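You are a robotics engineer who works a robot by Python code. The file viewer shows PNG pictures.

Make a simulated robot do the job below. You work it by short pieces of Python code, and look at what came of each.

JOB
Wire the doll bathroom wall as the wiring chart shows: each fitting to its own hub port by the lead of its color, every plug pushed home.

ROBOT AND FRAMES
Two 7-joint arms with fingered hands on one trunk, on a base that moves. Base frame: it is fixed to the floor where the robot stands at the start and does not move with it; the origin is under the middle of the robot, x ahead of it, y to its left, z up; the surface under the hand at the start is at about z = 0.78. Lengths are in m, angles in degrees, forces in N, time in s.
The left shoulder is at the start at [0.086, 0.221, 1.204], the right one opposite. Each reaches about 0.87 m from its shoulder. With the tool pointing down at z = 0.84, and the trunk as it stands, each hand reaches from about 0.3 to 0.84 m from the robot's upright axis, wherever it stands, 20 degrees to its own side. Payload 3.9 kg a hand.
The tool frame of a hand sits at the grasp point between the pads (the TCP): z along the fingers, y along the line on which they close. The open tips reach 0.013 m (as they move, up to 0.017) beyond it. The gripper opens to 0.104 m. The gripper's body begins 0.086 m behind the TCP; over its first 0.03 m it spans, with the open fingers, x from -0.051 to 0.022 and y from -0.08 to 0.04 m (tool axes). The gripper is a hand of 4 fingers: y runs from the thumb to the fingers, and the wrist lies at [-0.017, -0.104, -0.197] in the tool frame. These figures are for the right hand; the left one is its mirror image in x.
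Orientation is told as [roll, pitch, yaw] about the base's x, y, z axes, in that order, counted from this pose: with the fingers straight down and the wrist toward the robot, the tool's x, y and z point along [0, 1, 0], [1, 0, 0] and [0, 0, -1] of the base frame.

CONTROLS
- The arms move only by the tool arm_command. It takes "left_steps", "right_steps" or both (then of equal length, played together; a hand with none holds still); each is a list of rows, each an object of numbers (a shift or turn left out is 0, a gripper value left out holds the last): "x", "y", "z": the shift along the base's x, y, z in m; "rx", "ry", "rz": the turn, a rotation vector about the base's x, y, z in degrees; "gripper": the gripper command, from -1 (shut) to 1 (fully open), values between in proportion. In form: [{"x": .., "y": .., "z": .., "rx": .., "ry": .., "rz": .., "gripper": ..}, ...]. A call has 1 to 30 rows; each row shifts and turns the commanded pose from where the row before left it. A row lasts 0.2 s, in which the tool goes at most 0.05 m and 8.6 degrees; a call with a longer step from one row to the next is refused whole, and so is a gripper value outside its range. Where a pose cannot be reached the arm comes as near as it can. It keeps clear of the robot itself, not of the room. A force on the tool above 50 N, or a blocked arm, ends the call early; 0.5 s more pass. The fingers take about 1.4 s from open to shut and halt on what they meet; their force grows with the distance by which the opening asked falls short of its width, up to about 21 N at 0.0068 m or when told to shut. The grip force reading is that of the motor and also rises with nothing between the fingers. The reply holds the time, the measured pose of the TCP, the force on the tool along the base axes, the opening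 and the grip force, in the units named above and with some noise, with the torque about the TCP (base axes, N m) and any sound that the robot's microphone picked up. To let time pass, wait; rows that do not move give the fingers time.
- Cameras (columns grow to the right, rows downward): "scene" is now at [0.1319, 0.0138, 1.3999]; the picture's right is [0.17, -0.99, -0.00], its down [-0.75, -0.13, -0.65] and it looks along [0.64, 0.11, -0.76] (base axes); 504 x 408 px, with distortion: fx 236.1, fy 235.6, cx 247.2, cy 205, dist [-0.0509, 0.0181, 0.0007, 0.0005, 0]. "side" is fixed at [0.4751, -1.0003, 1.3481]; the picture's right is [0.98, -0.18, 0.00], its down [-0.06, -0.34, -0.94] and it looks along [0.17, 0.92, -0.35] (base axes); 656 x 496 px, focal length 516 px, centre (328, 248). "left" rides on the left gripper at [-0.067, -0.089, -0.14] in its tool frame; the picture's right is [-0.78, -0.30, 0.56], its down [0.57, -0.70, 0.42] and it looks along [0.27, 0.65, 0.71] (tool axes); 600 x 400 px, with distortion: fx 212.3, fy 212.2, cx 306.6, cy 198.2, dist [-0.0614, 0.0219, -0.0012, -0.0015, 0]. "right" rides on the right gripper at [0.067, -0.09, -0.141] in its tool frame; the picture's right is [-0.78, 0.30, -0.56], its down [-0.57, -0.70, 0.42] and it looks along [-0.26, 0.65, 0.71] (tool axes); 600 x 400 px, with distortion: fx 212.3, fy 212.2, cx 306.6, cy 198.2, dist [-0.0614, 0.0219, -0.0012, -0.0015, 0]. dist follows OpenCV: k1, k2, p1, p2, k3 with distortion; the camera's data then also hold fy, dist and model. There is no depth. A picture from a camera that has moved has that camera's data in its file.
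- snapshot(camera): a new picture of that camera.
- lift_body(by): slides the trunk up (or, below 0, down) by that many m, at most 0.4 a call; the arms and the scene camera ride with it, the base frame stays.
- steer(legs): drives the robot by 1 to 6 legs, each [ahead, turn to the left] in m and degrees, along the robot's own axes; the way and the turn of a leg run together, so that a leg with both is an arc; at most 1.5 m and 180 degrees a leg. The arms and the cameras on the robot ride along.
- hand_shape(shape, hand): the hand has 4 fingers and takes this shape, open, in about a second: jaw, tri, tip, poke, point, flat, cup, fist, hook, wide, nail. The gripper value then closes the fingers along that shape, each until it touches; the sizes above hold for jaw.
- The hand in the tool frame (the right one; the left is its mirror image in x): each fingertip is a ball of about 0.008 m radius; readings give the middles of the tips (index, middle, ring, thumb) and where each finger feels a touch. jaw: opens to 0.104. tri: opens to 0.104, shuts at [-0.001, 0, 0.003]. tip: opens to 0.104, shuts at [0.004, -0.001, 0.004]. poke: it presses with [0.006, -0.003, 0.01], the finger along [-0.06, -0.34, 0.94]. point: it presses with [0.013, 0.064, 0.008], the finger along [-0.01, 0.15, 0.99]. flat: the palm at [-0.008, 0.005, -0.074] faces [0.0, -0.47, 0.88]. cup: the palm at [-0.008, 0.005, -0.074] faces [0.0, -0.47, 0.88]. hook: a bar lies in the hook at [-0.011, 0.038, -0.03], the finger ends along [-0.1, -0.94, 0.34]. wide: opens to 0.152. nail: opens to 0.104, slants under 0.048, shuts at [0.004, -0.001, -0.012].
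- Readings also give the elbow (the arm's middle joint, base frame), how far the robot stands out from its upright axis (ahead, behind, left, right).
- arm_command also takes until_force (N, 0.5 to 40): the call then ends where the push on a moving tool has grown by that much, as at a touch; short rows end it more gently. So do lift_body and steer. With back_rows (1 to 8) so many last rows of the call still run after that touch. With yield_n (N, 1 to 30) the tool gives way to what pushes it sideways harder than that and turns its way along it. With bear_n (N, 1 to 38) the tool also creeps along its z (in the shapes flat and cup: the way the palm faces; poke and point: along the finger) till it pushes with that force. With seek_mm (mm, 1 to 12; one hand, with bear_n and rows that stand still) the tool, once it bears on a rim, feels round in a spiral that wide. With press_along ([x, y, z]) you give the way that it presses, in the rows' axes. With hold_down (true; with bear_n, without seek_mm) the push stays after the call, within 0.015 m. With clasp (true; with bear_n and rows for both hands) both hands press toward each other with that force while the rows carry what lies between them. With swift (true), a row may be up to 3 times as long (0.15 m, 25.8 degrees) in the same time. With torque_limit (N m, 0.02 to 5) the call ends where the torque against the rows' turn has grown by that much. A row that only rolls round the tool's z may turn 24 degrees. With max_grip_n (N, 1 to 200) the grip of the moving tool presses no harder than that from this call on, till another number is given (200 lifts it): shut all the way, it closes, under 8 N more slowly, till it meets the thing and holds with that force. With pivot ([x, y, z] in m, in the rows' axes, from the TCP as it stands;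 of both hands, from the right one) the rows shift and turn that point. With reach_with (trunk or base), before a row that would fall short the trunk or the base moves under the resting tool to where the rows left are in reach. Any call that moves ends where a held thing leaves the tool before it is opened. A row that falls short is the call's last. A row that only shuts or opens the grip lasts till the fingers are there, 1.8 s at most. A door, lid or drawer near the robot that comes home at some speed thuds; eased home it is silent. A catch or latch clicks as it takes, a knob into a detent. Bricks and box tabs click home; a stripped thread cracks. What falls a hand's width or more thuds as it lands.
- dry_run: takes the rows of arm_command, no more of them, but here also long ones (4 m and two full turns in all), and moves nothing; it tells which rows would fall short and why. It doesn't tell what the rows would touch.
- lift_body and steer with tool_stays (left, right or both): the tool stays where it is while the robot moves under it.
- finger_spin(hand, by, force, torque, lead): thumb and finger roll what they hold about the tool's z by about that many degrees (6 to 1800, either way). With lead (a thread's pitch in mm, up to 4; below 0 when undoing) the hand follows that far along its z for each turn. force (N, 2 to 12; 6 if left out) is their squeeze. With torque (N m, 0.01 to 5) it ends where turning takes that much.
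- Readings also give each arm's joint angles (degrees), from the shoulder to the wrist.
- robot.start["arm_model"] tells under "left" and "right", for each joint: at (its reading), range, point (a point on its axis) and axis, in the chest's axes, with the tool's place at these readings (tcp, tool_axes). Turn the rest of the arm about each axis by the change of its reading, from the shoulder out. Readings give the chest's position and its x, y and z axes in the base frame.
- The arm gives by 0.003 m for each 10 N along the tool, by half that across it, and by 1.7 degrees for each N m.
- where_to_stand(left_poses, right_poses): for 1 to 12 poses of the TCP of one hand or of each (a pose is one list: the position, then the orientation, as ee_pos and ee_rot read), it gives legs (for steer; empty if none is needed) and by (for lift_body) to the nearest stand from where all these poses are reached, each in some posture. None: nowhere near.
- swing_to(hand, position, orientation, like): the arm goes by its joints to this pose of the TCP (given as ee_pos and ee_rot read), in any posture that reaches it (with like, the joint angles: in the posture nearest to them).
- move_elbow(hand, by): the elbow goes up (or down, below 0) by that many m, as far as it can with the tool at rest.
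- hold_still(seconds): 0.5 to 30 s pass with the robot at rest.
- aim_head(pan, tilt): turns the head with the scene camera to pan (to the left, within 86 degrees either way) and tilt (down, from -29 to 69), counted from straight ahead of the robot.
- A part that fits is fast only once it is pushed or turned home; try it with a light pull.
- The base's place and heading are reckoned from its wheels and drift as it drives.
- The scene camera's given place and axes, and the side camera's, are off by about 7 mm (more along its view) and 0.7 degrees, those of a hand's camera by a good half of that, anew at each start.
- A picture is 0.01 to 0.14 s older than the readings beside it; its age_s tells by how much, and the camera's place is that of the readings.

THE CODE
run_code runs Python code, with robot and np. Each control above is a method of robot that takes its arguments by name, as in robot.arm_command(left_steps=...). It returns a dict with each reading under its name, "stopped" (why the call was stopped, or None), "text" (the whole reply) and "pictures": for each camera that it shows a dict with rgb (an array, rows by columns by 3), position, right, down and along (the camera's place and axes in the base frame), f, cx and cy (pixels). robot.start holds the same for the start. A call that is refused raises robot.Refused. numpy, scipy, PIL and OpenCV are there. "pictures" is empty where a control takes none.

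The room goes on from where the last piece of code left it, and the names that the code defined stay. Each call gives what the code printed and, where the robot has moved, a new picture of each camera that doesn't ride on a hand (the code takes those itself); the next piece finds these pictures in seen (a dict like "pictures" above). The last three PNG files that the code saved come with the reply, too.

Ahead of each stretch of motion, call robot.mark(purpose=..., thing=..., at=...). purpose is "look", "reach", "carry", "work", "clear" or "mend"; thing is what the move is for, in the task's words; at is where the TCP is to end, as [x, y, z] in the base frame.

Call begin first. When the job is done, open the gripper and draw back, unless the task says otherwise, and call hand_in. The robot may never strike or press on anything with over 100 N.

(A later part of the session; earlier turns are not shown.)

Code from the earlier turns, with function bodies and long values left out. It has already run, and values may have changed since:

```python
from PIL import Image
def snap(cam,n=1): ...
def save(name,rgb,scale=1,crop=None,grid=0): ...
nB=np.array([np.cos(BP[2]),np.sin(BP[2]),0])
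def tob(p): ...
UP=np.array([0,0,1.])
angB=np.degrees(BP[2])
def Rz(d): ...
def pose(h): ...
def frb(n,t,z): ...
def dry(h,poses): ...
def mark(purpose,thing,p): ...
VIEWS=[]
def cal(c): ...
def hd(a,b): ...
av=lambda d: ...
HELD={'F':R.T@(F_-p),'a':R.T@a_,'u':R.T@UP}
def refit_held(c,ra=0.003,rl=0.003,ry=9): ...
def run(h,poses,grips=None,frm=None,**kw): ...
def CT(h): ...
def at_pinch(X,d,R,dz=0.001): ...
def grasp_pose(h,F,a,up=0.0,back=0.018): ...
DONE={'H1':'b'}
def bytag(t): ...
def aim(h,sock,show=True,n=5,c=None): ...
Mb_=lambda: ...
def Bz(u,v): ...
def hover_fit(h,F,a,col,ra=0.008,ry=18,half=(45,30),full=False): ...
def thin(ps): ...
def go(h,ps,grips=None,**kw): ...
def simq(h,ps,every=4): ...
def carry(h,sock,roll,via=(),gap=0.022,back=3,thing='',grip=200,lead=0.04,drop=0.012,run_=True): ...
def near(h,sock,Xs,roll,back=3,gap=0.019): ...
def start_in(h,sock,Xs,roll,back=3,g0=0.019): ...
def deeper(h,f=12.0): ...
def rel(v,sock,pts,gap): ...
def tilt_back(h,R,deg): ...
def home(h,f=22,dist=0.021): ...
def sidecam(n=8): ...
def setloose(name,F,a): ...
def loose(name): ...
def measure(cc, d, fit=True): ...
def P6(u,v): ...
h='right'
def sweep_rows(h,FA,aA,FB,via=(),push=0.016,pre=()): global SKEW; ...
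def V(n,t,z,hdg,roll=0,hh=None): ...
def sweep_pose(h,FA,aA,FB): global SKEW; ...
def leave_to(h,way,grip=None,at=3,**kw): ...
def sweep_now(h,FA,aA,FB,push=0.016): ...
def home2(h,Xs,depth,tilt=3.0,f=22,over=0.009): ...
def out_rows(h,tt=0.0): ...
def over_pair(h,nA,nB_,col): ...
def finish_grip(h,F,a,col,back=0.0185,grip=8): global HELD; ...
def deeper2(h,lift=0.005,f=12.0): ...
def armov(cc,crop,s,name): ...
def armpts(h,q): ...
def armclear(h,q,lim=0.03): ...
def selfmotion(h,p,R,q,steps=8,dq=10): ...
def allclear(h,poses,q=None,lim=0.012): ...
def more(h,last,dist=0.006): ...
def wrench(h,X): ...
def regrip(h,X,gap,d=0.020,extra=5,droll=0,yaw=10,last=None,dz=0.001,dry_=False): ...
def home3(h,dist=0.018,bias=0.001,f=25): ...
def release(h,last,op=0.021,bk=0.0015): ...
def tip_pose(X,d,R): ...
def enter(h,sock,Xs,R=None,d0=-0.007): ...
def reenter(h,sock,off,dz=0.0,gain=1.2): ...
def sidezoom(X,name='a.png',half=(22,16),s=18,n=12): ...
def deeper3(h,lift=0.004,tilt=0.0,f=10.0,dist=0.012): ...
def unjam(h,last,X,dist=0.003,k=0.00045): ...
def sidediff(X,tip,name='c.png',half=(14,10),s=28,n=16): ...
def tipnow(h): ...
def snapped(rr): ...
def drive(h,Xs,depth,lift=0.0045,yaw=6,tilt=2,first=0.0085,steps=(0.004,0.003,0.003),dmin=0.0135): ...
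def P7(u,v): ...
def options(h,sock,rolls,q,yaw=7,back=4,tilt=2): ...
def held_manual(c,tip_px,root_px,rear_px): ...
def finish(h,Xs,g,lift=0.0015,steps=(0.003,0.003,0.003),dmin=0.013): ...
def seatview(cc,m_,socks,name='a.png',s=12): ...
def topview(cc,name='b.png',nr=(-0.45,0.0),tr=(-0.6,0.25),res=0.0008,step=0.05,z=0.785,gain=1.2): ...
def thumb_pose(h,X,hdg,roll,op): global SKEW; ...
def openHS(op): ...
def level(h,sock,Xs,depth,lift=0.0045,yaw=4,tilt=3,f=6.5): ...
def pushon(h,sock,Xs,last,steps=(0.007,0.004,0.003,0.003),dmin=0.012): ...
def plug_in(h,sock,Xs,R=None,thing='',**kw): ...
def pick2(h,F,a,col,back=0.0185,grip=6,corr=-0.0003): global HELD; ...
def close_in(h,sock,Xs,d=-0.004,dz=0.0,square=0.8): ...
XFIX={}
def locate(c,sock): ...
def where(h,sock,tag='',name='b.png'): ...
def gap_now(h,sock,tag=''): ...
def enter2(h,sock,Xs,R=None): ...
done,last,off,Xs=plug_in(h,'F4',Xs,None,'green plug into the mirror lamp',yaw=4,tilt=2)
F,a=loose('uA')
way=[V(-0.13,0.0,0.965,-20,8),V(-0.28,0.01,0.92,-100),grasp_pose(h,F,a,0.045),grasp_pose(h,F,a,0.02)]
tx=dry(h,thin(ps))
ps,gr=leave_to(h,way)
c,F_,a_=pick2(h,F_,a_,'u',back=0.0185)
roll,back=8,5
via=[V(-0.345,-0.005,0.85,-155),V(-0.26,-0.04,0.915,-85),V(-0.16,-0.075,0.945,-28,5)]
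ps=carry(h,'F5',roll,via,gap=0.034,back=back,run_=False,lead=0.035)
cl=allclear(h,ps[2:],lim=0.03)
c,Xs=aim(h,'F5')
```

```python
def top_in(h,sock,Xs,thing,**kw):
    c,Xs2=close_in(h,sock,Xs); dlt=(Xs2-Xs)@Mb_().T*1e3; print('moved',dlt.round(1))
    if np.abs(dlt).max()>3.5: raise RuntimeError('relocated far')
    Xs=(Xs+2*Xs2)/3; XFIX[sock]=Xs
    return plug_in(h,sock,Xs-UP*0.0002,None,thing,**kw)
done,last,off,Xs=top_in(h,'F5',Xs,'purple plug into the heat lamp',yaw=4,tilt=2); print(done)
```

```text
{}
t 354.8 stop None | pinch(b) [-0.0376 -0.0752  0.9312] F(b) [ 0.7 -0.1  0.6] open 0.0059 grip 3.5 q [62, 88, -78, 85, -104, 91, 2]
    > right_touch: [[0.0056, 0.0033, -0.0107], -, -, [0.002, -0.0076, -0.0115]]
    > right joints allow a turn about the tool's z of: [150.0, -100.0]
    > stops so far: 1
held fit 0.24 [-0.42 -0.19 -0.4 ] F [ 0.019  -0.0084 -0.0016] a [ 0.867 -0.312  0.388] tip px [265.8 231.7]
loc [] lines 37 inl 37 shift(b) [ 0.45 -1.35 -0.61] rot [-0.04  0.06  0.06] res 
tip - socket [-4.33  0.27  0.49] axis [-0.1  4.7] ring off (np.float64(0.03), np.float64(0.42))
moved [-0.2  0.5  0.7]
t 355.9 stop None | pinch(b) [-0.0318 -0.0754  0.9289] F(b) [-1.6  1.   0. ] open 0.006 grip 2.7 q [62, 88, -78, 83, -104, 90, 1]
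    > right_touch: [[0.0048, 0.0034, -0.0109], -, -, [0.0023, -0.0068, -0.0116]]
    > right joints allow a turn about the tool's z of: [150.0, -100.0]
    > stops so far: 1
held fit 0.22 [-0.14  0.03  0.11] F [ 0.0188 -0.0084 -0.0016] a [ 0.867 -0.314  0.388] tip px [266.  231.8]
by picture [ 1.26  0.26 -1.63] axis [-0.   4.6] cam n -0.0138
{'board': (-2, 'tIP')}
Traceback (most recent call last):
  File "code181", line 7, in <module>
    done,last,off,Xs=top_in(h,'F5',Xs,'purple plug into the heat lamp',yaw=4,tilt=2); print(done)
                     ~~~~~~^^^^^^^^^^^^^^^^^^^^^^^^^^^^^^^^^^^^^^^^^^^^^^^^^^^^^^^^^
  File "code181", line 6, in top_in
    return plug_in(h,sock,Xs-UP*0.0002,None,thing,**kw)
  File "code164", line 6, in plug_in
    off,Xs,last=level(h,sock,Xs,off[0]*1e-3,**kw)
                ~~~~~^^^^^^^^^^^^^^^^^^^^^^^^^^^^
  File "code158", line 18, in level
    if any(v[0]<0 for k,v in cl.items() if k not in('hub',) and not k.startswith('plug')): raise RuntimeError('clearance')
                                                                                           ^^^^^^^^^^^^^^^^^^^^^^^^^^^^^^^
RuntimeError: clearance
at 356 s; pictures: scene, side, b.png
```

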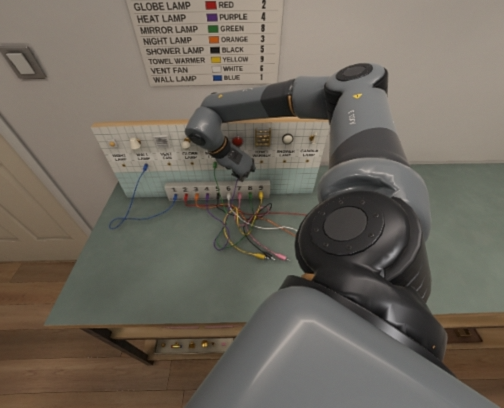

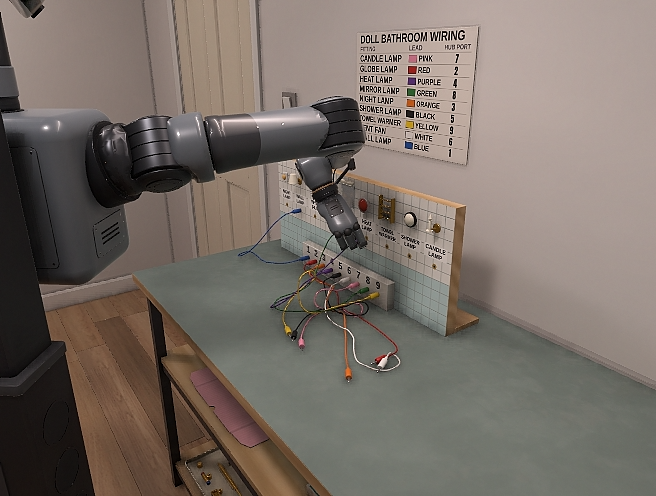

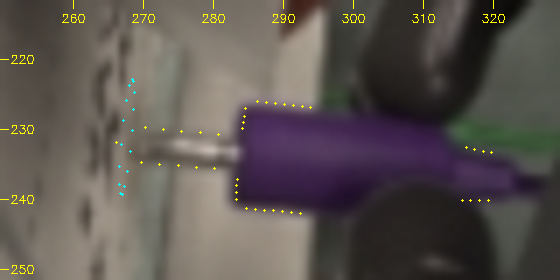

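```python
def level(h,sock,Xs,depth,lift=0.0045,yaw=4,tilt=3,f=6.5):
    s_=1 if h=='right' else -1
    p,R=pose(h); u=R@HELD['u']; u=u-nB*(u@nB); u/=np.linalg.norm(u); l=np.cross(u,nB)
    a=R@HELD['a']; lat=l*(a@l)*0.028; pc=p+R@CT(h); dist=0.009-depth; ps=[]
    for d,s in ((0.08,0.35),(0.25,0.7),(0.5,1),(0.75,1),(1,1)):
        k=min(1,d*1.33); R2=Rz(-s_*yaw*k)@tilt_back(h,R,tilt*k); ps.append((pc+nB*d*dist+(u*lift+lat)*s-R2@CT(h),R2))
    cl=allclear(h,[ps[-1],at_pinch(Xs,0.0135,ps[-1][1],lift*0.9)]); print(cl)
    if any(v[0]<(-4 if v[1]=='tIP' else 0) for k,v in cl.items() if not k.startswith('plug')): raise RuntimeError('clearance')
    rr=run(h,ps,max_grip_n=200,until_force=f); wrench(h,Xs+nB*0.003)
    off,Xs2=where(h,sock,' in','a.png'); return off,Xs2,(None if rr['stopped'] else ps[-1])
Xs=XFIX['F5']
off,Xs,last=level(h,'F5',Xs,0.001,lift=0.005,yaw=3,tilt=2)
if off[0]>4.5: done,last,g,Xs=pushon(h,'F5',Xs,last); print(done)
```

```text
{'board': (-2, 'tIP')}
t 357.2 stop None | pinch(b) [-0.0261 -0.0754  0.934 ] F(b) [-2.9  0.4 -2.1] open 0.0049 grip 20.3 q [62, 87, -78, 82, -105, 91, 4]
    > right_touch: [[0.0055, 0.0028, -0.0076], -, -, [0.0014, -0.0071, -0.0085]]
    > right joints allow a turn about the tool's z of: [140.0, -100.0]
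    > stops so far: 1
F(b) [-2.9  0.4 -2.1] M about pin [-0.    -0.041 -0.041] index [-29.6 -11.7   2.3] thumb [-31.   10.5   6.5]
held fit 0.21 [-2.26  1.4   6.02] F [ 0.0164 -0.009  -0.0025] a [ 0.827 -0.411  0.384] tip px [268.7 235.5]
by picture [4.75 1.67 4.81] axis [3.3 7.4] cam n -0.0117
shift mm [ 0.   0.7 -0.8]
t 358.0 stop None | pinch(b) [-0.0198 -0.0766  0.9348] F(b) [-8.4 -0.8 -1.1] open 0.0042 grip 21.1 q [62, 86, -78, 80, -105, 91, 3]
    > right_touch: [[0.0052, 0.0028, -0.0089], -, -, [0.0013, -0.0059, -0.0084]]
    > right joints allow a turn about the tool's z of: [140.0, -100.0]
    > stops so far: 1
F(b) [-8.4 -0.8 -1.1] M about pin [-0.001 -0.025 -0.054] index [-24.3 -12.8   3.1] thumb [-27.2   8.8   6.3]
shift mm [-0.   1.  -0.5]
t 358.9 stop None | pinch(b) [-0.0158 -0.075   0.9342] F(b) [-11.4  -0.6  -1.6] open 0.0042 grip 21.0 q [63, 86, -78, 79, -105, 91, 2]
    > right_touch: [[0.0071, 0.0037, -0.0073], -, -, [0.0008, -0.0068, -0.009]]
    > right joints allow a turn about the tool's z of: [140.0, -100.0]
    > heard: snap
    > stops so far: 1
F(b) [-11.4  -0.6  -1.6] M about pin [-0.03   0.035 -0.018] index [-20.2 -11.3   2.5] thumb [-22.9   9.6   5.9]
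shift mm [0.  0.3 0.6]
t 359.4 stop None | pinch(b) [-0.0155 -0.0748  0.9342] F(b) [-16.3  -0.4  -2.5] open 0.0042 grip 20.4 q [63, 85, -78, 79, -105, 91, 2]
    > right_touch: [[0.0052, 0.0032, -0.008], -, -, [0.0015, -0.0061, -0.0088]]
    > right joints allow a turn about the tool's z of: [140.0, -100.0]
    > stops so far: 1
F(b) [-16.3  -0.4  -2.5] M about pin [ 0.01   0.    -0.057] index [-19.9 -11.1   2.5] thumb [-22.6   9.8   5.9]
gap mm -0.1 fit 0.21 [ 5.1 -0.3  0.2]
True
at 359 s; pictures: scene, side, a.png, c.png
```

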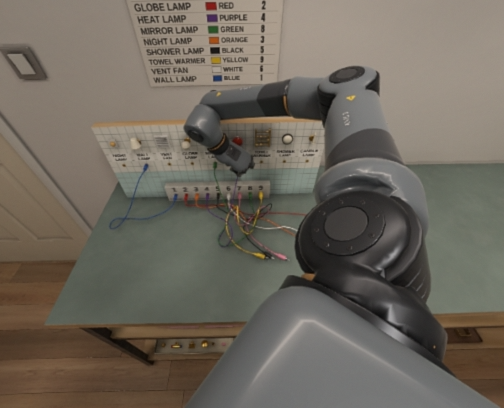

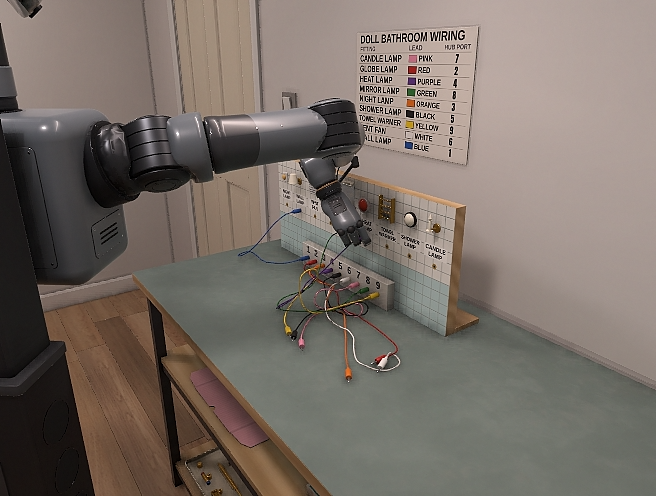

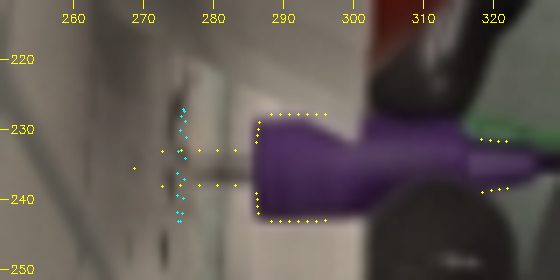

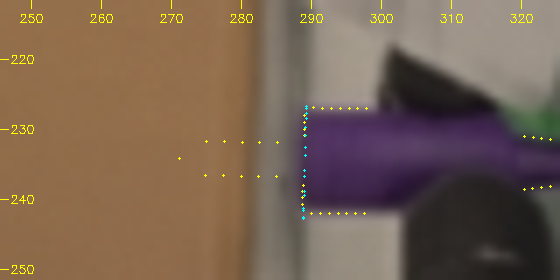

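```python
DONE['F5']='u'
sc_=sidecam(12); s2=snap('scene',8)
kw=dict(nr=(-0.34,-0.1),tr=(-0.28,0.02),res=0.0005,step=0.02,z=0.786,gain=1.3)
Image.fromarray(np.hstack([topview(sc_,None,**kw),topview(cal(dict(s2)) if False else s2,None,**kw)])).save('a.png')
save('b.png',sc_['rgb']*1.2,8,(265,270,405,385),10);
```

```text
at 359 s; pictures: a.png, b.png
```

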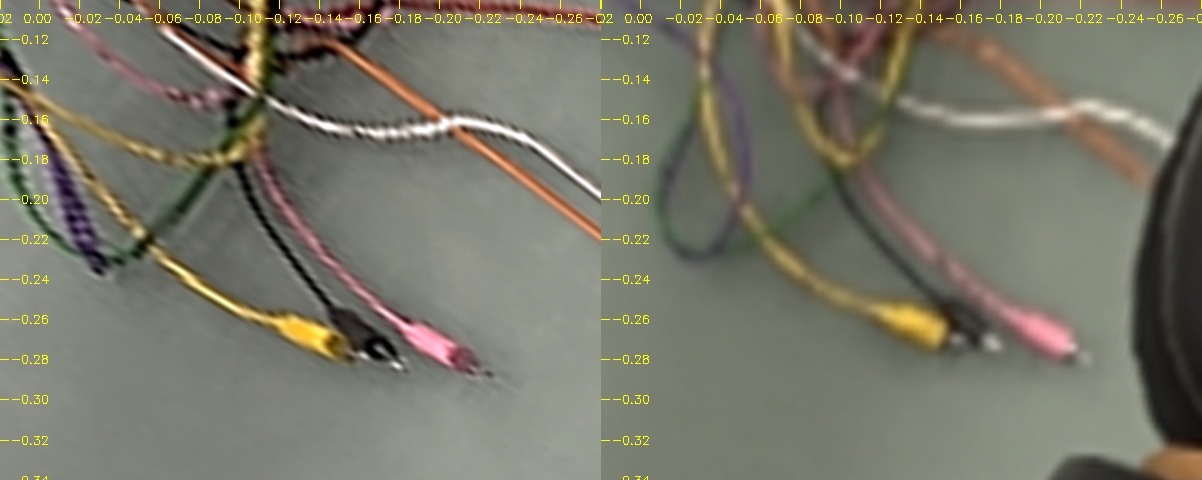

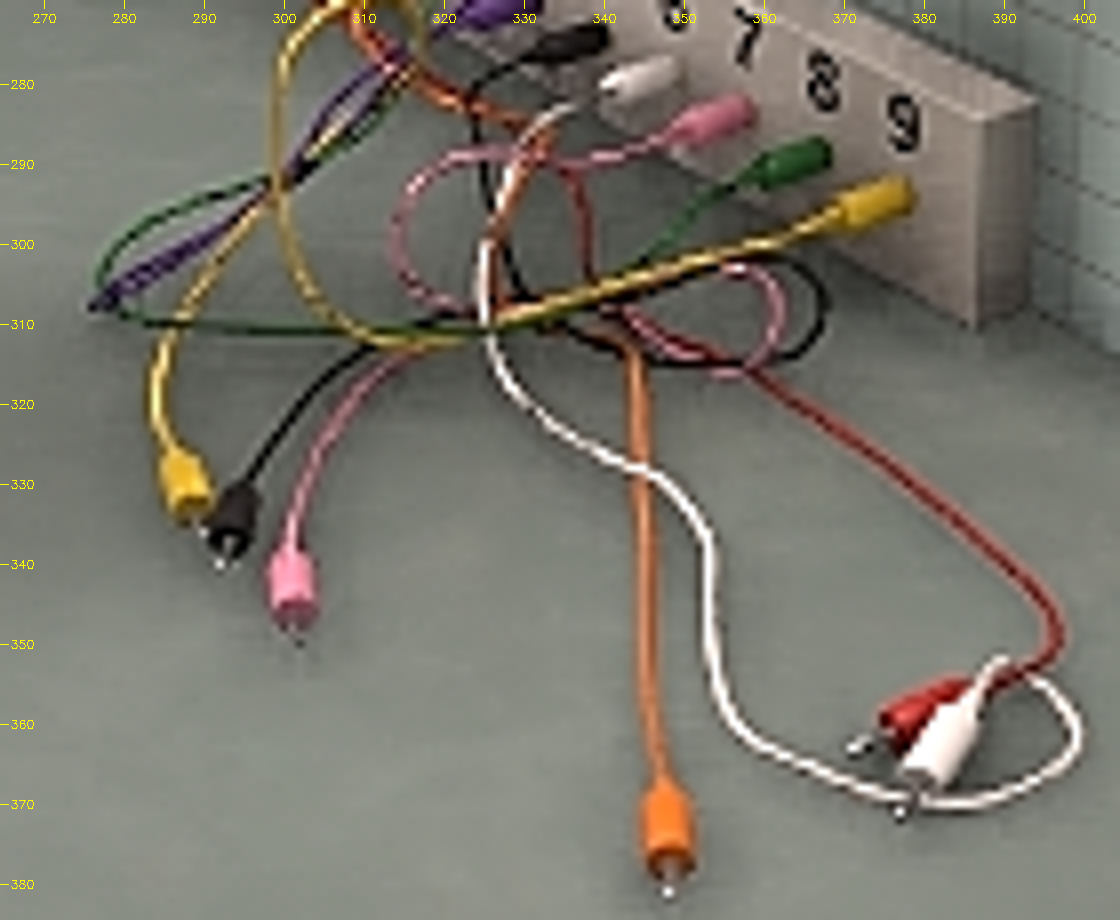

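```python
setloose('yA',frb(-0.2725,-0.147,0.786),av(-112+angB)); F,a=loose('yA')
way=[V(-0.13,-0.09,0.965,-18,6),V(-0.24,-0.125,0.92,-75),grasp_pose(h,F,a,0.05),grasp_pose(h,F,a,0.022)]
ps,gr=leave_to(h,way); print(len(ps),allclear(h,ps,lim=0.015)); tx=dry(h,thin(ps)); print(tx[:100]); assert tx.startswith('every')
mark('clear','purple lead, heat lamp',ps[3][0]); release(h,last)
ps,gr=leave_to(h,way)
mark('reach','yellow lead',grasp_pose(h,F,a)[0])
go(h,ps,gr)
c,F_,a_=hover_fit(h,F,a,'y',full=True); topview(cal(c),'c.png',nr=(-0.34,-0.16),tr=(-0.26,-0.02),res=0.0003,step=0.02,z=0.786,gain=1.3);
```

```text
21 {'board': (2, 'tIP'), 'heat': (14, 'tmeta'), 'plugF5': (5, 'idx')}
every row is in reach
right fingertips at the last pose, as now bent (base frame): [[0.568, -0.001, 
t 361.3 stop None | pinch(b) [-0.0156 -0.0757  0.9348] F(b) [-0.9 -0.3 -0.5] open 0.0214 grip 0.0 q [63, 86, -78, 80, -105, 91, 2]
    > right joints allow a turn about the tool's z of: [140.0, -100.0]
    > stops so far: 1
t 365.9 stop None | pinch(b) [-0.2657 -0.1305  0.8116] F(b) [0.5 0.7 0.1] open 0.0211 grip 0.0 q [38, 94, -84, 94, -48, 64, 80]
    > right joints allow a turn about the tool's z of: [60.0, -280.0]
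    > stops so far: 1
plug fit 0.14 [0.5 2.  2.8] face(b) [-0.2708 -0.1483  0.786 ] heading(b) -109.2
at 366 s; pictures: scene, side, b.png, a.png, c.png
```

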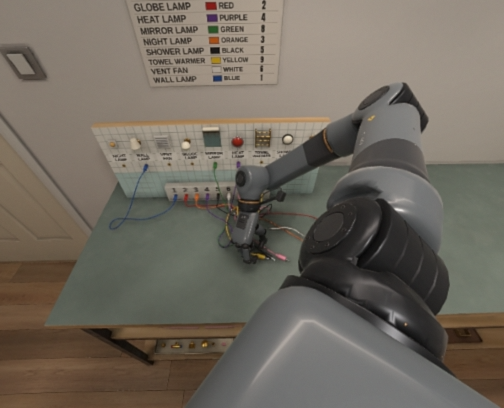

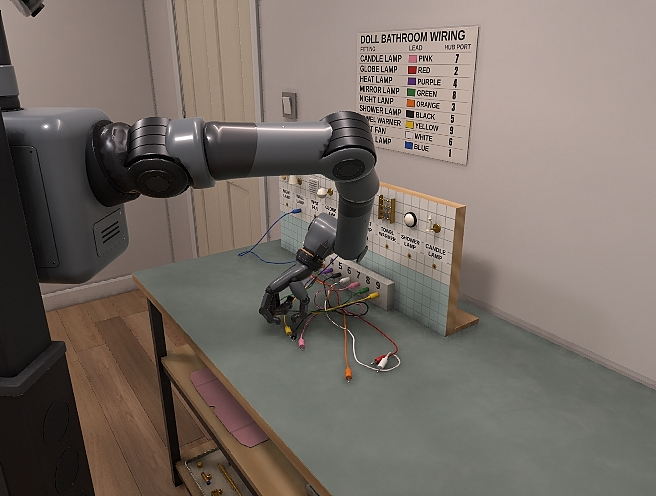

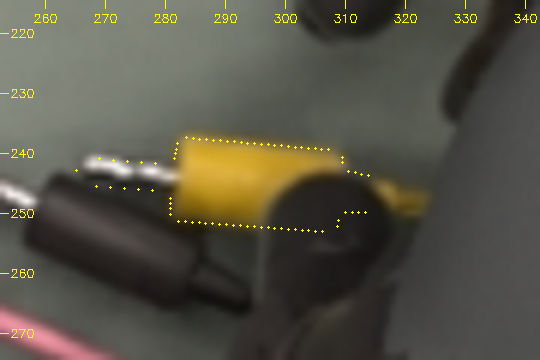

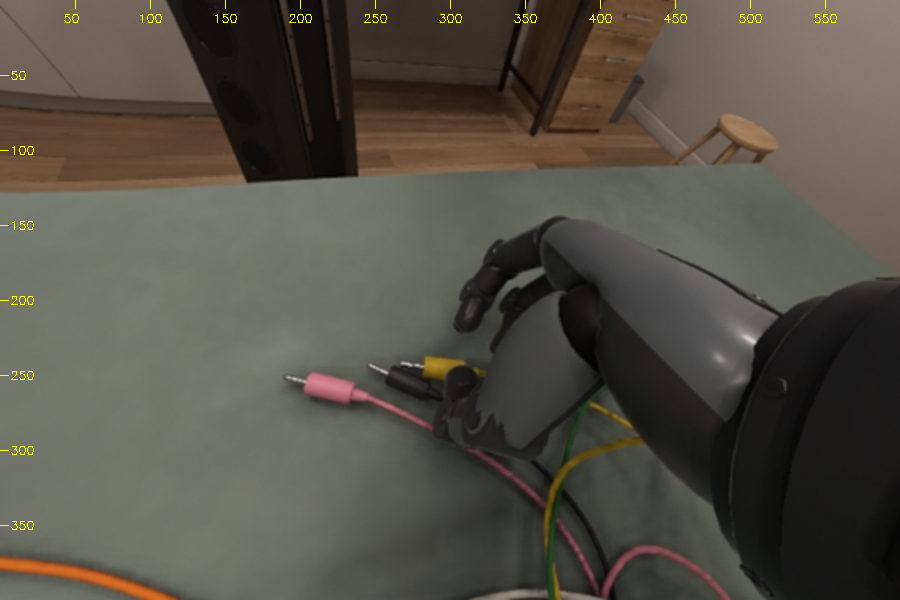

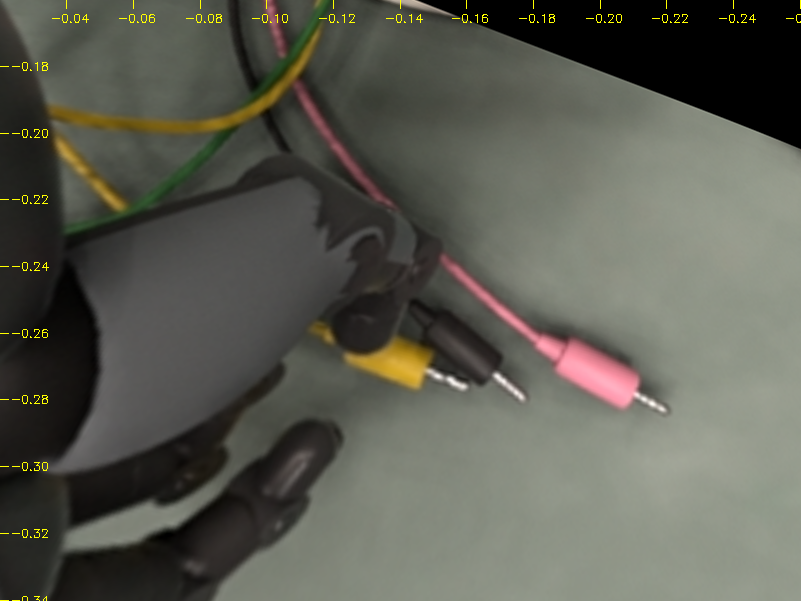

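```python
def slide_out(h,F,a,col,dist=0.034,up=0.007,back=0.019,turn=0):
    hb=hd(0*a,a); sh=av(hb+(-90 if h=='right' else 90)); g0=grasp_pose(h,F,a,up,back); p,R=pose(h)
    ps=[(g0[0]+UP*0.006,g0[1]),g0]; n=max(3,int(dist/0.009))
    for i in range(1,n+1):
        s=i/n; ps.append(grasp_pose(h,F+sh*dist*s,av(hb+turn*s),up,back))
    ps.append((ps[-1][0]-sh*0.0035+UP*0.001,ps[-1][1])); go(h,ps)
    return hover_fit(h,F+sh*(dist-0.006),av(hb+turn),col,full=True)
c,F2,a2=slide_out(h,F_,a_,'y',turn=-8)
```

```text
t 367.6 stop None | pinch(b) [-0.2913 -0.1223  0.7971] F(b) [ 0.3  0.2 -0.2] open 0.0211 grip 0.0 q [38, 93, -88, 97, -46, 57, 84]
    > right joints allow a turn about the tool's z of: [50.0, -280.0]
    > stops so far: 1
plug fit 0.15 [ -4.3  -0.3 -13.8] face(b) [-0.2956 -0.1351  0.786 ] heading(b) -131.0
at 368 s; pictures: scene, side, b.png, a.png
```

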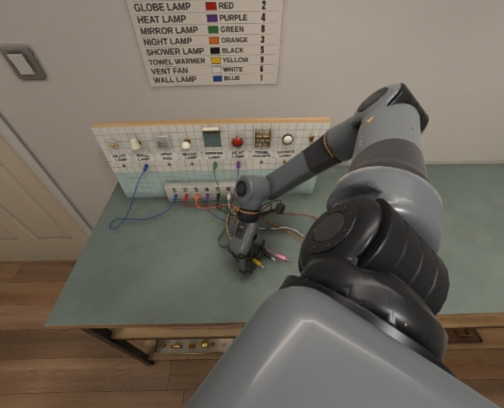

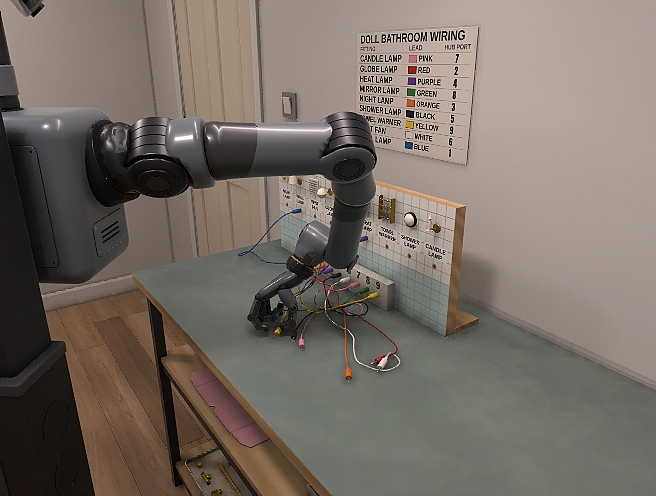

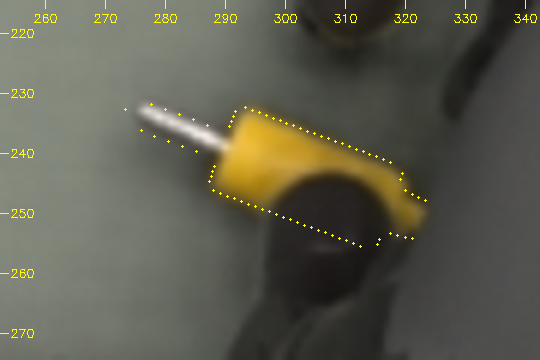

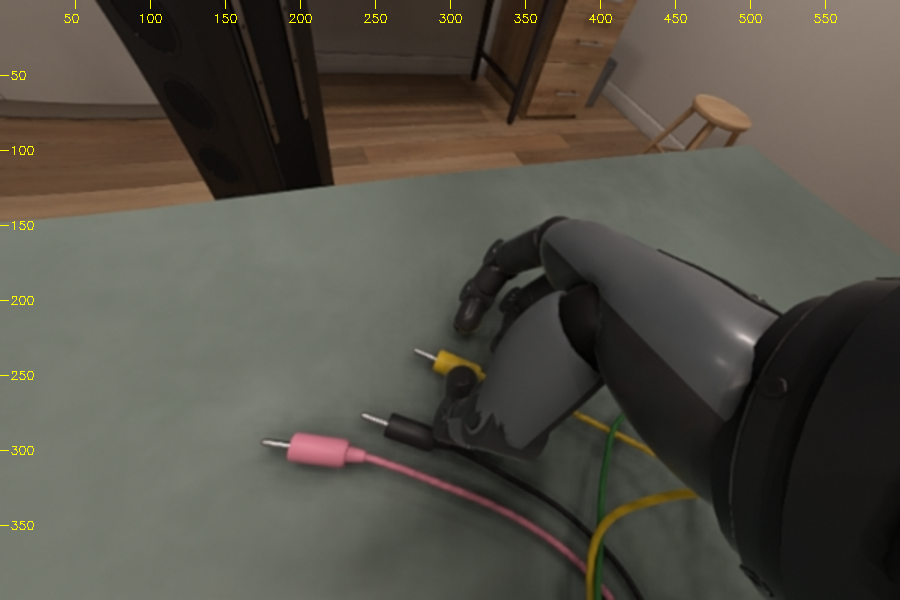

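```python
hb=-123+angB; sh=av(hb-90); Fq=F2-a2*0.0225+av(hb)*0.0225
ps=[grasp_pose(h,Fq+sh*d,av(hb),0.0068,0.0225) for d in (0.002,0.009,0.017,0.025)]
ps.append((ps[-1][0]-sh*0.0035+UP*0.001,ps[-1][1])); go(h,ps)
c,F3,a3=hover_fit(h,F2+sh*0.019,av(-128+angB),'y',full=True)
```

```text
t 369.0 stop None | pinch(b) [-0.2992 -0.1057  0.797 ] F(b) [-0.  -0.9 -0.2] open 0.0211 grip 0.0 q [37, 93, -87, 99, -44, 53, 89]
    > right joints allow a turn about the tool's z of: [40.0, -290.0]
    > stops so far: 1
plug fit 0.16 [ -5.1  -3.2 -15.2] face(b) [-0.3109 -0.1188  0.786 ] heading(b) -143.2
at 369 s; pictures: scene, side, b.png, a.png
```

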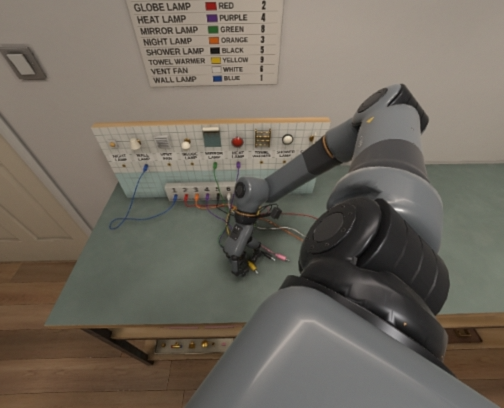

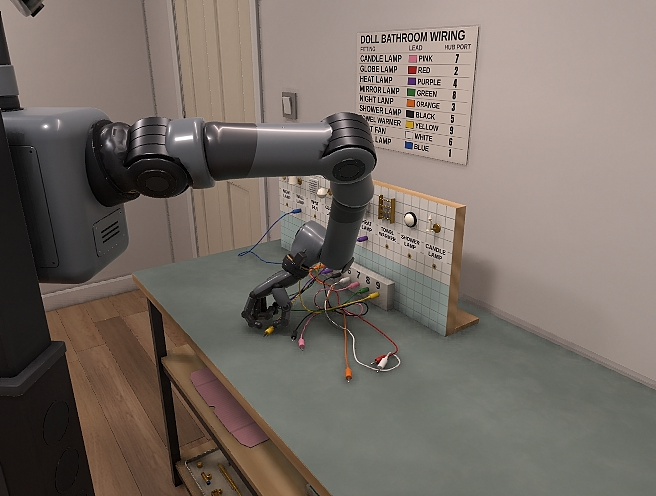

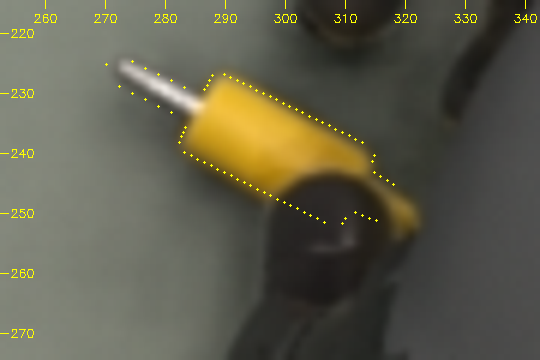

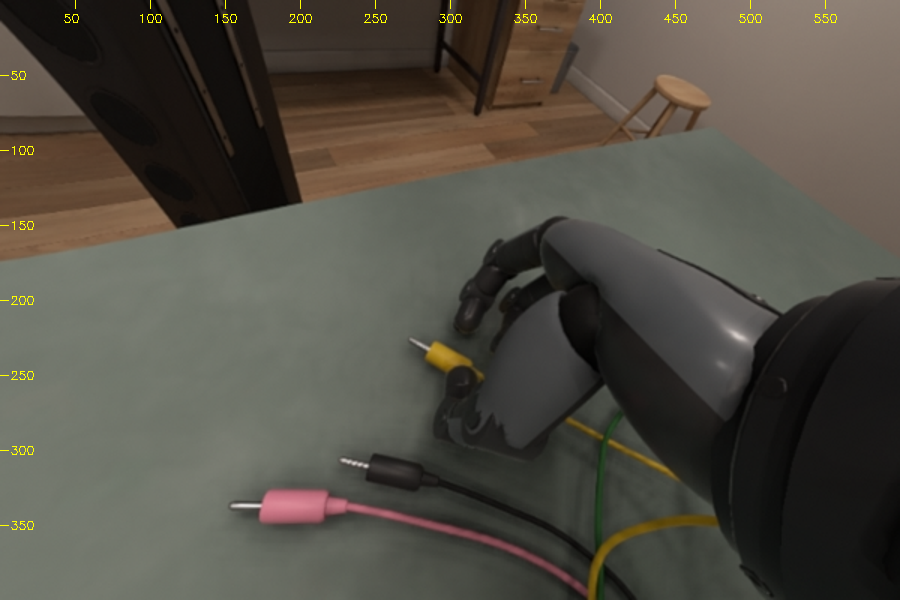

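```python
c,F_,a_=pick2(h,F3,av(-144.5+angB),'y',back=0.0175)
options(h,'F6',(5,8,11),np.array([62,89,-78,88,-103,91,5.]),tilt=2,yaw=3,back=5)
```

```text
down z 0.7888 [[0.0036, 0.0214, -0.0051], None, None, None]
t 373.4 stop None | pinch(b) [-0.2963 -0.108   0.7883] F(b) [ 0.7 -0.9  2.4] open 0.0067 grip 5.9 q [29, 98, -86, 103, -30, 40, 91]
    > right_touch: [[0.0062, 0.0024, -0.0116], -, -, [-0.0009, -0.0079, -0.0102]]
    > right joints allow a turn about the tool's z of: [30.0, -300.0]
    > stops so far: 1
held fit 0.21 [-0.29  0.52  2.19] F [ 0.0176 -0.0075 -0.0019] a [ 0.866 -0.309  0.393] tip px [268.  231.6]
5 {'board': (10, 'cam')} 
    push {'board': (0, 'tIP'), 'towel': (8, 'tmeta')}
8 {} 
    push {'board': (0, 'tIP'), 'towel': (7, 'tmeta')}
11 {} 
    push {'board': (0, 'tIP'), 'towel': (6, 'tmeta')}
at 373 s; pictures: scene, side, b.png
```

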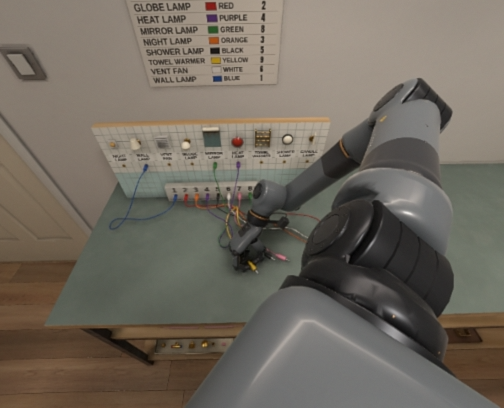

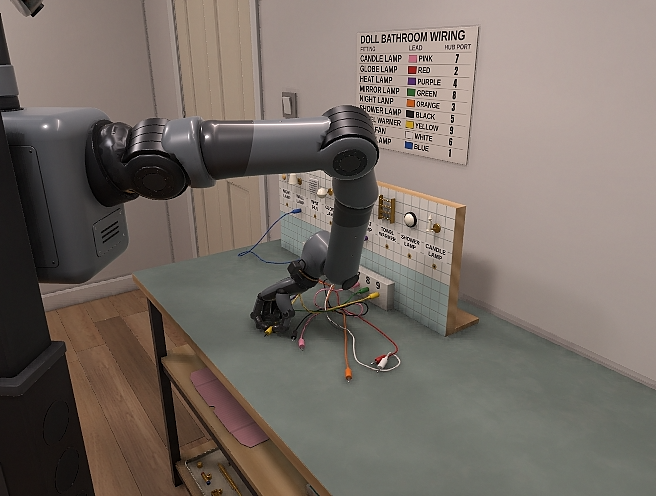

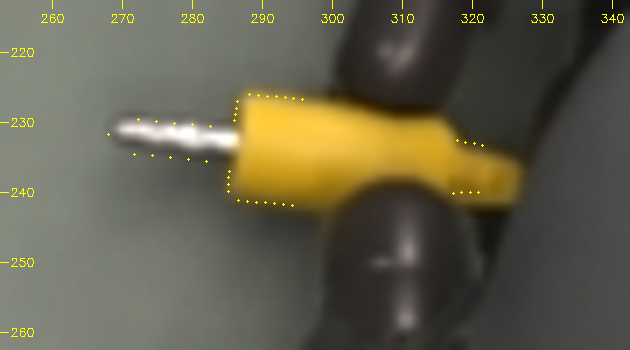

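```python
roll,back=5,5.5
via=[V(-0.28,-0.115,0.85,-122),V(-0.19,-0.15,0.925,-52,3)]
ps=carry(h,'F6',roll,via,gap=0.034,back=back,run_=False,lead=0.035); cl=allclear(h,ps[2:],lim=0.03); print(cl)
tg=carry(h,'F6',roll,via,gap=0.034,back=back,thing='yellow lead to the towel warmer',grip=7,lead=0.035)
c,Xs=aim(h,'F6'); save('c.png',c['rgb'],1.5,grid=50);
```

```text
23 path {} | in {'board': (10, 'cam'), 'towel': (16, 'tmeta')}
every row is in reach
right fingertips at the last pose, as now bent (base frame): [[0.785, 0.053, 0.929], [0.75, 0.052, 0.957], [0.729, 0.053, 0.957], [0.774, 0.074, 0.933]]
{'table': (28, 'rPIP'), 'board': (27, 'cam')}
23 path {} | in {'board': (10, 'cam'), 'towel': (16, 'tmeta')}
t 378.5 stop None | pinch(b) [-0.0512 -0.1535  0.9304] F(b) [-0.2  0.4  0.2] open 0.0041 grip 3.0 q [51, 100, -72, 96, -106, 88, 0]
    > right_touch: [[0.0051, 0.0022, -0.0097], -, -, [0.0014, -0.008, -0.0103]]
    > right joints allow a turn about the tool's z of: [160.0, -90.0]
    > stops so far: 1
held fit 0.21 [-0.73  1.12 -0.16] F [ 0.0166 -0.0085 -0.0024] a [ 0.867 -0.307  0.393] tip px [268.8 233. ]
loc [] lines 34 inl 34 shift(b) [ 1.5  -1.21 -0.2 ] rot [-0.02  0.15 -0.04] res 
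tip - socket [-19.56  -0.28   0.08] axis [1.7 5.1] ring off (np.float64(0.25), np.float64(-0.53))
at 378 s; pictures: scene, side, b.png, c.png
```

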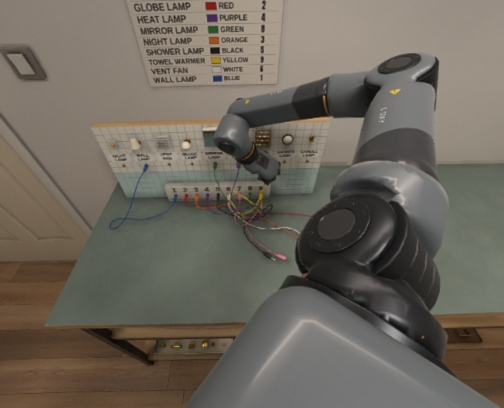

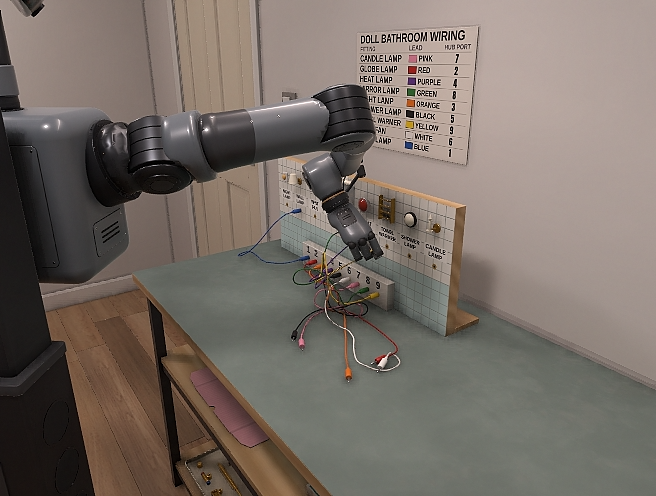

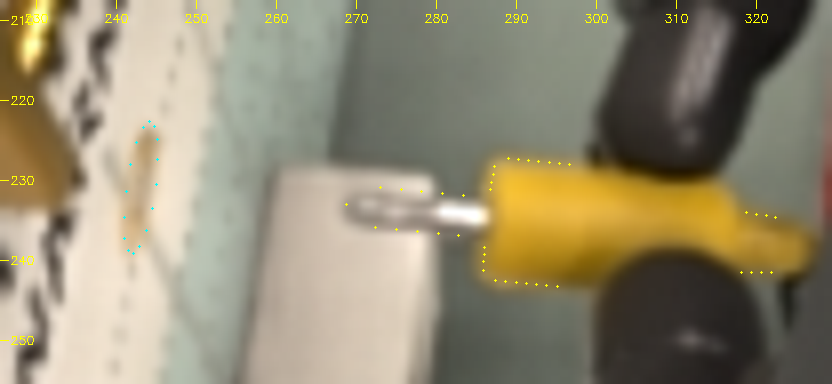

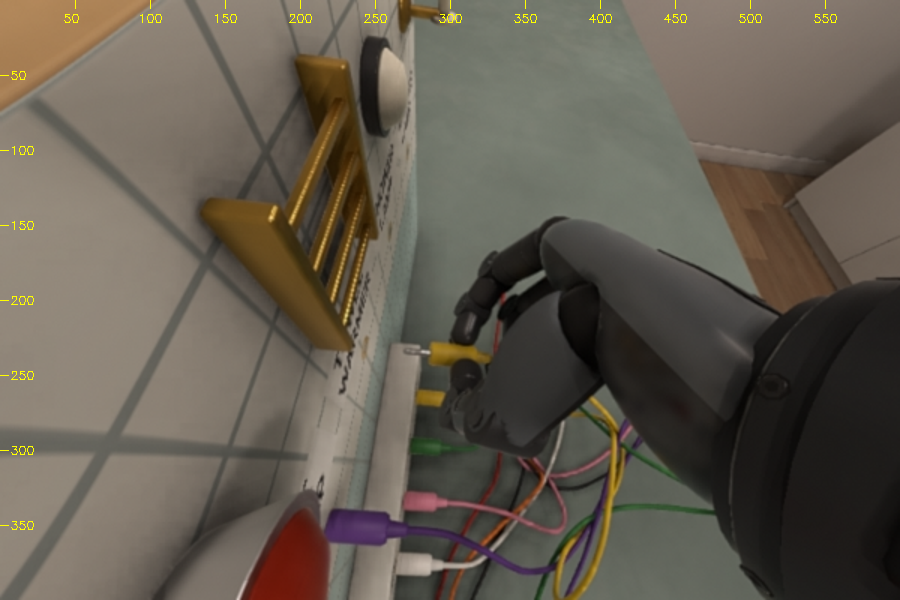

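```python
_refit0=refit_held; NOFIT=False
def refit_held(c,ra=0.003,rl=0.003,ry=9):
    if NOFIT:
        p,R=c['tool']; return p+R@HELD['F'],R@HELD['a']
    return _refit0(c,ra,rl,ry)
NOFIT=True
try: done,last,off,Xs=top_in(h,'F6',Xs,'yellow plug into the towel warmer',yaw=3,tilt=2); print(done)
finally: NOFIT=False
```

```text
{}
t 379.4 stop None | pinch(b) [-0.0349 -0.153   0.9297] F(b) [ 0.1 -0.   0.6] open 0.0035 grip 3.7 q [57, 99, -78, 92, -105, 87, -1]
    > right_touch: [[0.0057, 0.0023, -0.0107], -, -, [0.001, -0.0082, -0.0097]]
    > right joints allow a turn about the tool's z of: [160.0, -100.0]
    > stops so far: 1
loc [] lines 32 inl 32 shift(b) [-0.94 -1.17  0.54] rot [-0.    0.1  -0.02] res 
tip - socket [-5.47 -0.39  0.19] axis [0.5 5. ] ring off (np.float64(-4.51), np.float64(-4.61))
moved [ 2.3 -0.  -0.8]
t 381.0 stop stopped in row 4 (right hand): the force on the tool changed by as much as was asked; the commanded pose now lies on the row's line, as far along as the tool got | pinch(b) [-0.0282 -0.1521  0.9308] F(b) [-0.6 -0.4  0.1] open 0.0033 grip 4.1 q [57, 98, -78, 90, -105, 87, -2]
    > right_touch: [[0.0055, 0.0012, -0.009], -, -, [0.0013, -0.0083, -0.0097]]
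    > right joints allow a turn about the tool's z of: [160.0, -100.0]
    > stops so far: 1
    > stopped in row 4 (right hand): the force on the tool changed by as much as was asked; the commanded pose now lies on the row's line, as far along as the tool got
by picture [2.03 0.61 1.07] axis [0.5 5.1] cam n -0.0131
{'board': (-2, 'tIP'), 'towel': (7, 'tmeta')}
t 382.3 stop None | pinch(b) [-0.0227 -0.1536  0.9339] F(b) [-3.6 -1.3 -1.3] open 0.0021 grip 21.3 q [58, 97, -78, 89, -106, 88, 1]
    > right_touch: [[0.0047, 0.0023, -0.007], -, -, [0.0008, -0.0071, -0.0082]]
    > right joints allow a turn about the tool's z of: [160.0, -100.0]
    > stops so far: 1
F(b) [-3.6 -1.3 -1.3] M about pin [ 0.002  0.016 -0.011] index [-25.8 -13.3   3.1] thumb [-28.3   8.4   5.4]
by picture [ 7.6  -2.44  5.16] axis [-2.2  6.9] cam n -0.0099
shift mm [-0.   0.2  0.3]
t 382.9 stop None | pinch(b) [-0.0191 -0.1517  0.9343] F(b) [-10.7  -0.7  -2.7] open 0.002 grip 20.7 q [58, 96, -78, 87, -106, 89, 0]
    > right_touch: [[0.0044, 0.0035, -0.0067], -, -, [-0.0009, -0.0054, -0.0092]]
    > right joints allow a turn about the tool's z of: [150.0, -100.0]
    > stops so far: 1
F(b) [-10.7  -0.7  -2.7] M about pin [ 0.012  0.007 -0.078] index [-23.2 -11.4   3.5] thumb [-28.1   9.9   5. ]
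shift mm [0.  1.4 0.1]
t 383.7 stop None | pinch(b) [-0.0141 -0.152   0.935 ] F(b) [-9.3 -2.  -2.2] open 0.0019 grip 21.4 q [58, 96, -78, 86, -106, 88, -1]
    > right_touch: [[0.0051, 0.0033, -0.008], -, -, [-0.0008, -0.0051, -0.0098]]
    > right joints allow a turn about the tool's z of: [150.0, -100.0]
    > heard: snap
    > stops so far: 1
F(b) [-9.3 -2.  -2.2] M about pin [-0.04  -0.014 -0.052] index [-18.2 -11.7   4.2] thumb [-23.1   9.6   5.7]
shift mm [ 0.   0.9 -0.2]
t 384.3 stop None | pinch(b) [-0.0138 -0.1516  0.935 ] F(b) [-13.2  -3.9  -3.6] open 0.0019 grip 21.0 q [58, 95, -78, 86, -106, 89, -1]
    > right_touch: [[0.0065, 0.0032, -0.0079], -, -, [-0.0002, -0.0059, -0.0097]]
    > right joints allow a turn about the tool's z of: [150.0, -100.0]
    > stops so far: 1
F(b) [-13.2  -3.9  -3.6] M about pin [ 0.012 -0.037 -0.043] index [-18.  -11.4   4.2] thumb [-22.9   9.9   5.6]
gap mm 1.6 fit 0.14 [ 3.4 -0.9  1.2]
True
at 384 s; pictures: scene, side, b.png, a.png, c.png
```

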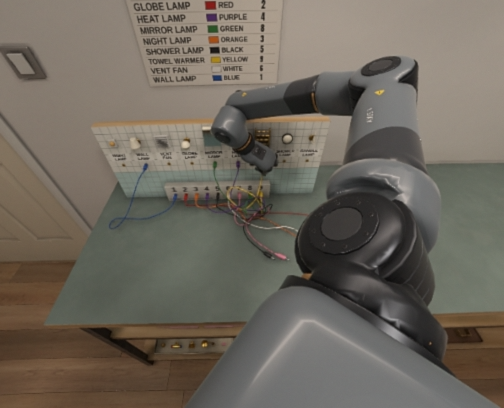

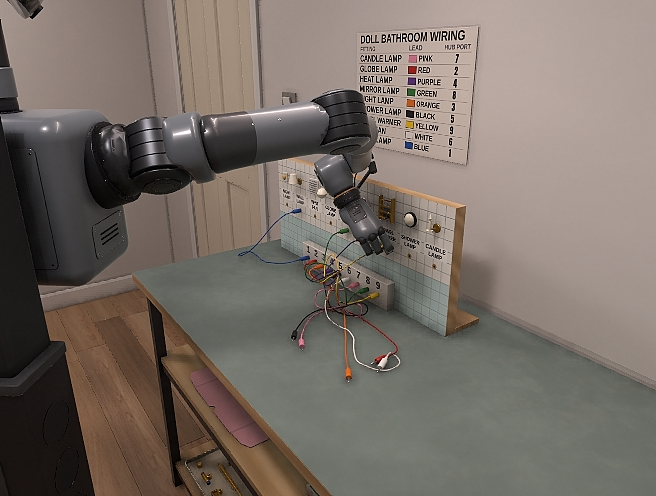

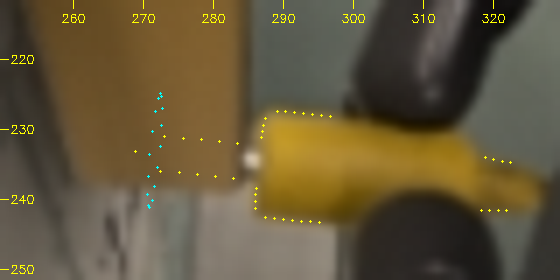

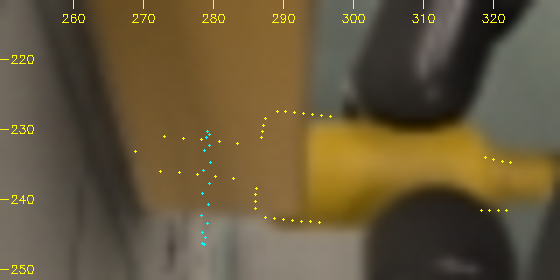

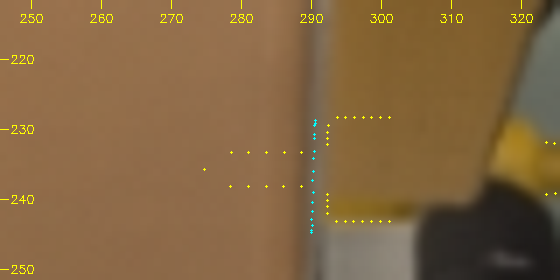

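```python
DONE['F6']='y'
sc_=sidecam(16)
v1=[v for v in VIEWS if v['tag']=='hover g'][-1]; v2=[v for v in VIEWS if v['tag']=='F4 pre'][0]; v3=[v for v in VIEWS if v['tag']=='F6 pre'][0]
save('a.png',sc_['rgb']*1.1,16,(360,338,410,378),5)
save('b.png',v1['rgb']*1.1,7,(360,270,470,400),10)
print(tob(cal(v1)['position']), [ (v['tag'],i) for i,v in enumerate(VIEWS)][-24:])
```

```text
[-0.14526735 -0.2396036   0.94752524] [('hover g', 106), ('hover g', 107), ('shut', 108), ('F4 pre', 109), ('F4 pre', 110), ('F4 touch', 111), ('F4 in', 112), ('F4', 113), ('hover u', 114), ('shut', 115), ('F5 pre', 116), ('F5 pre', 117), ('F5 touch', 118), ('F5 in', 119), ('F5', 120), ('hover y', 121), ('hover y', 122), ('hover y', 123), ('shut', 124), ('F6 pre', 125), ('F6 pre', 126), ('F6 touch', 127), ('F6 in', 128), ('F6', 129)]
at 384 s; pictures: a.png, b.png
```

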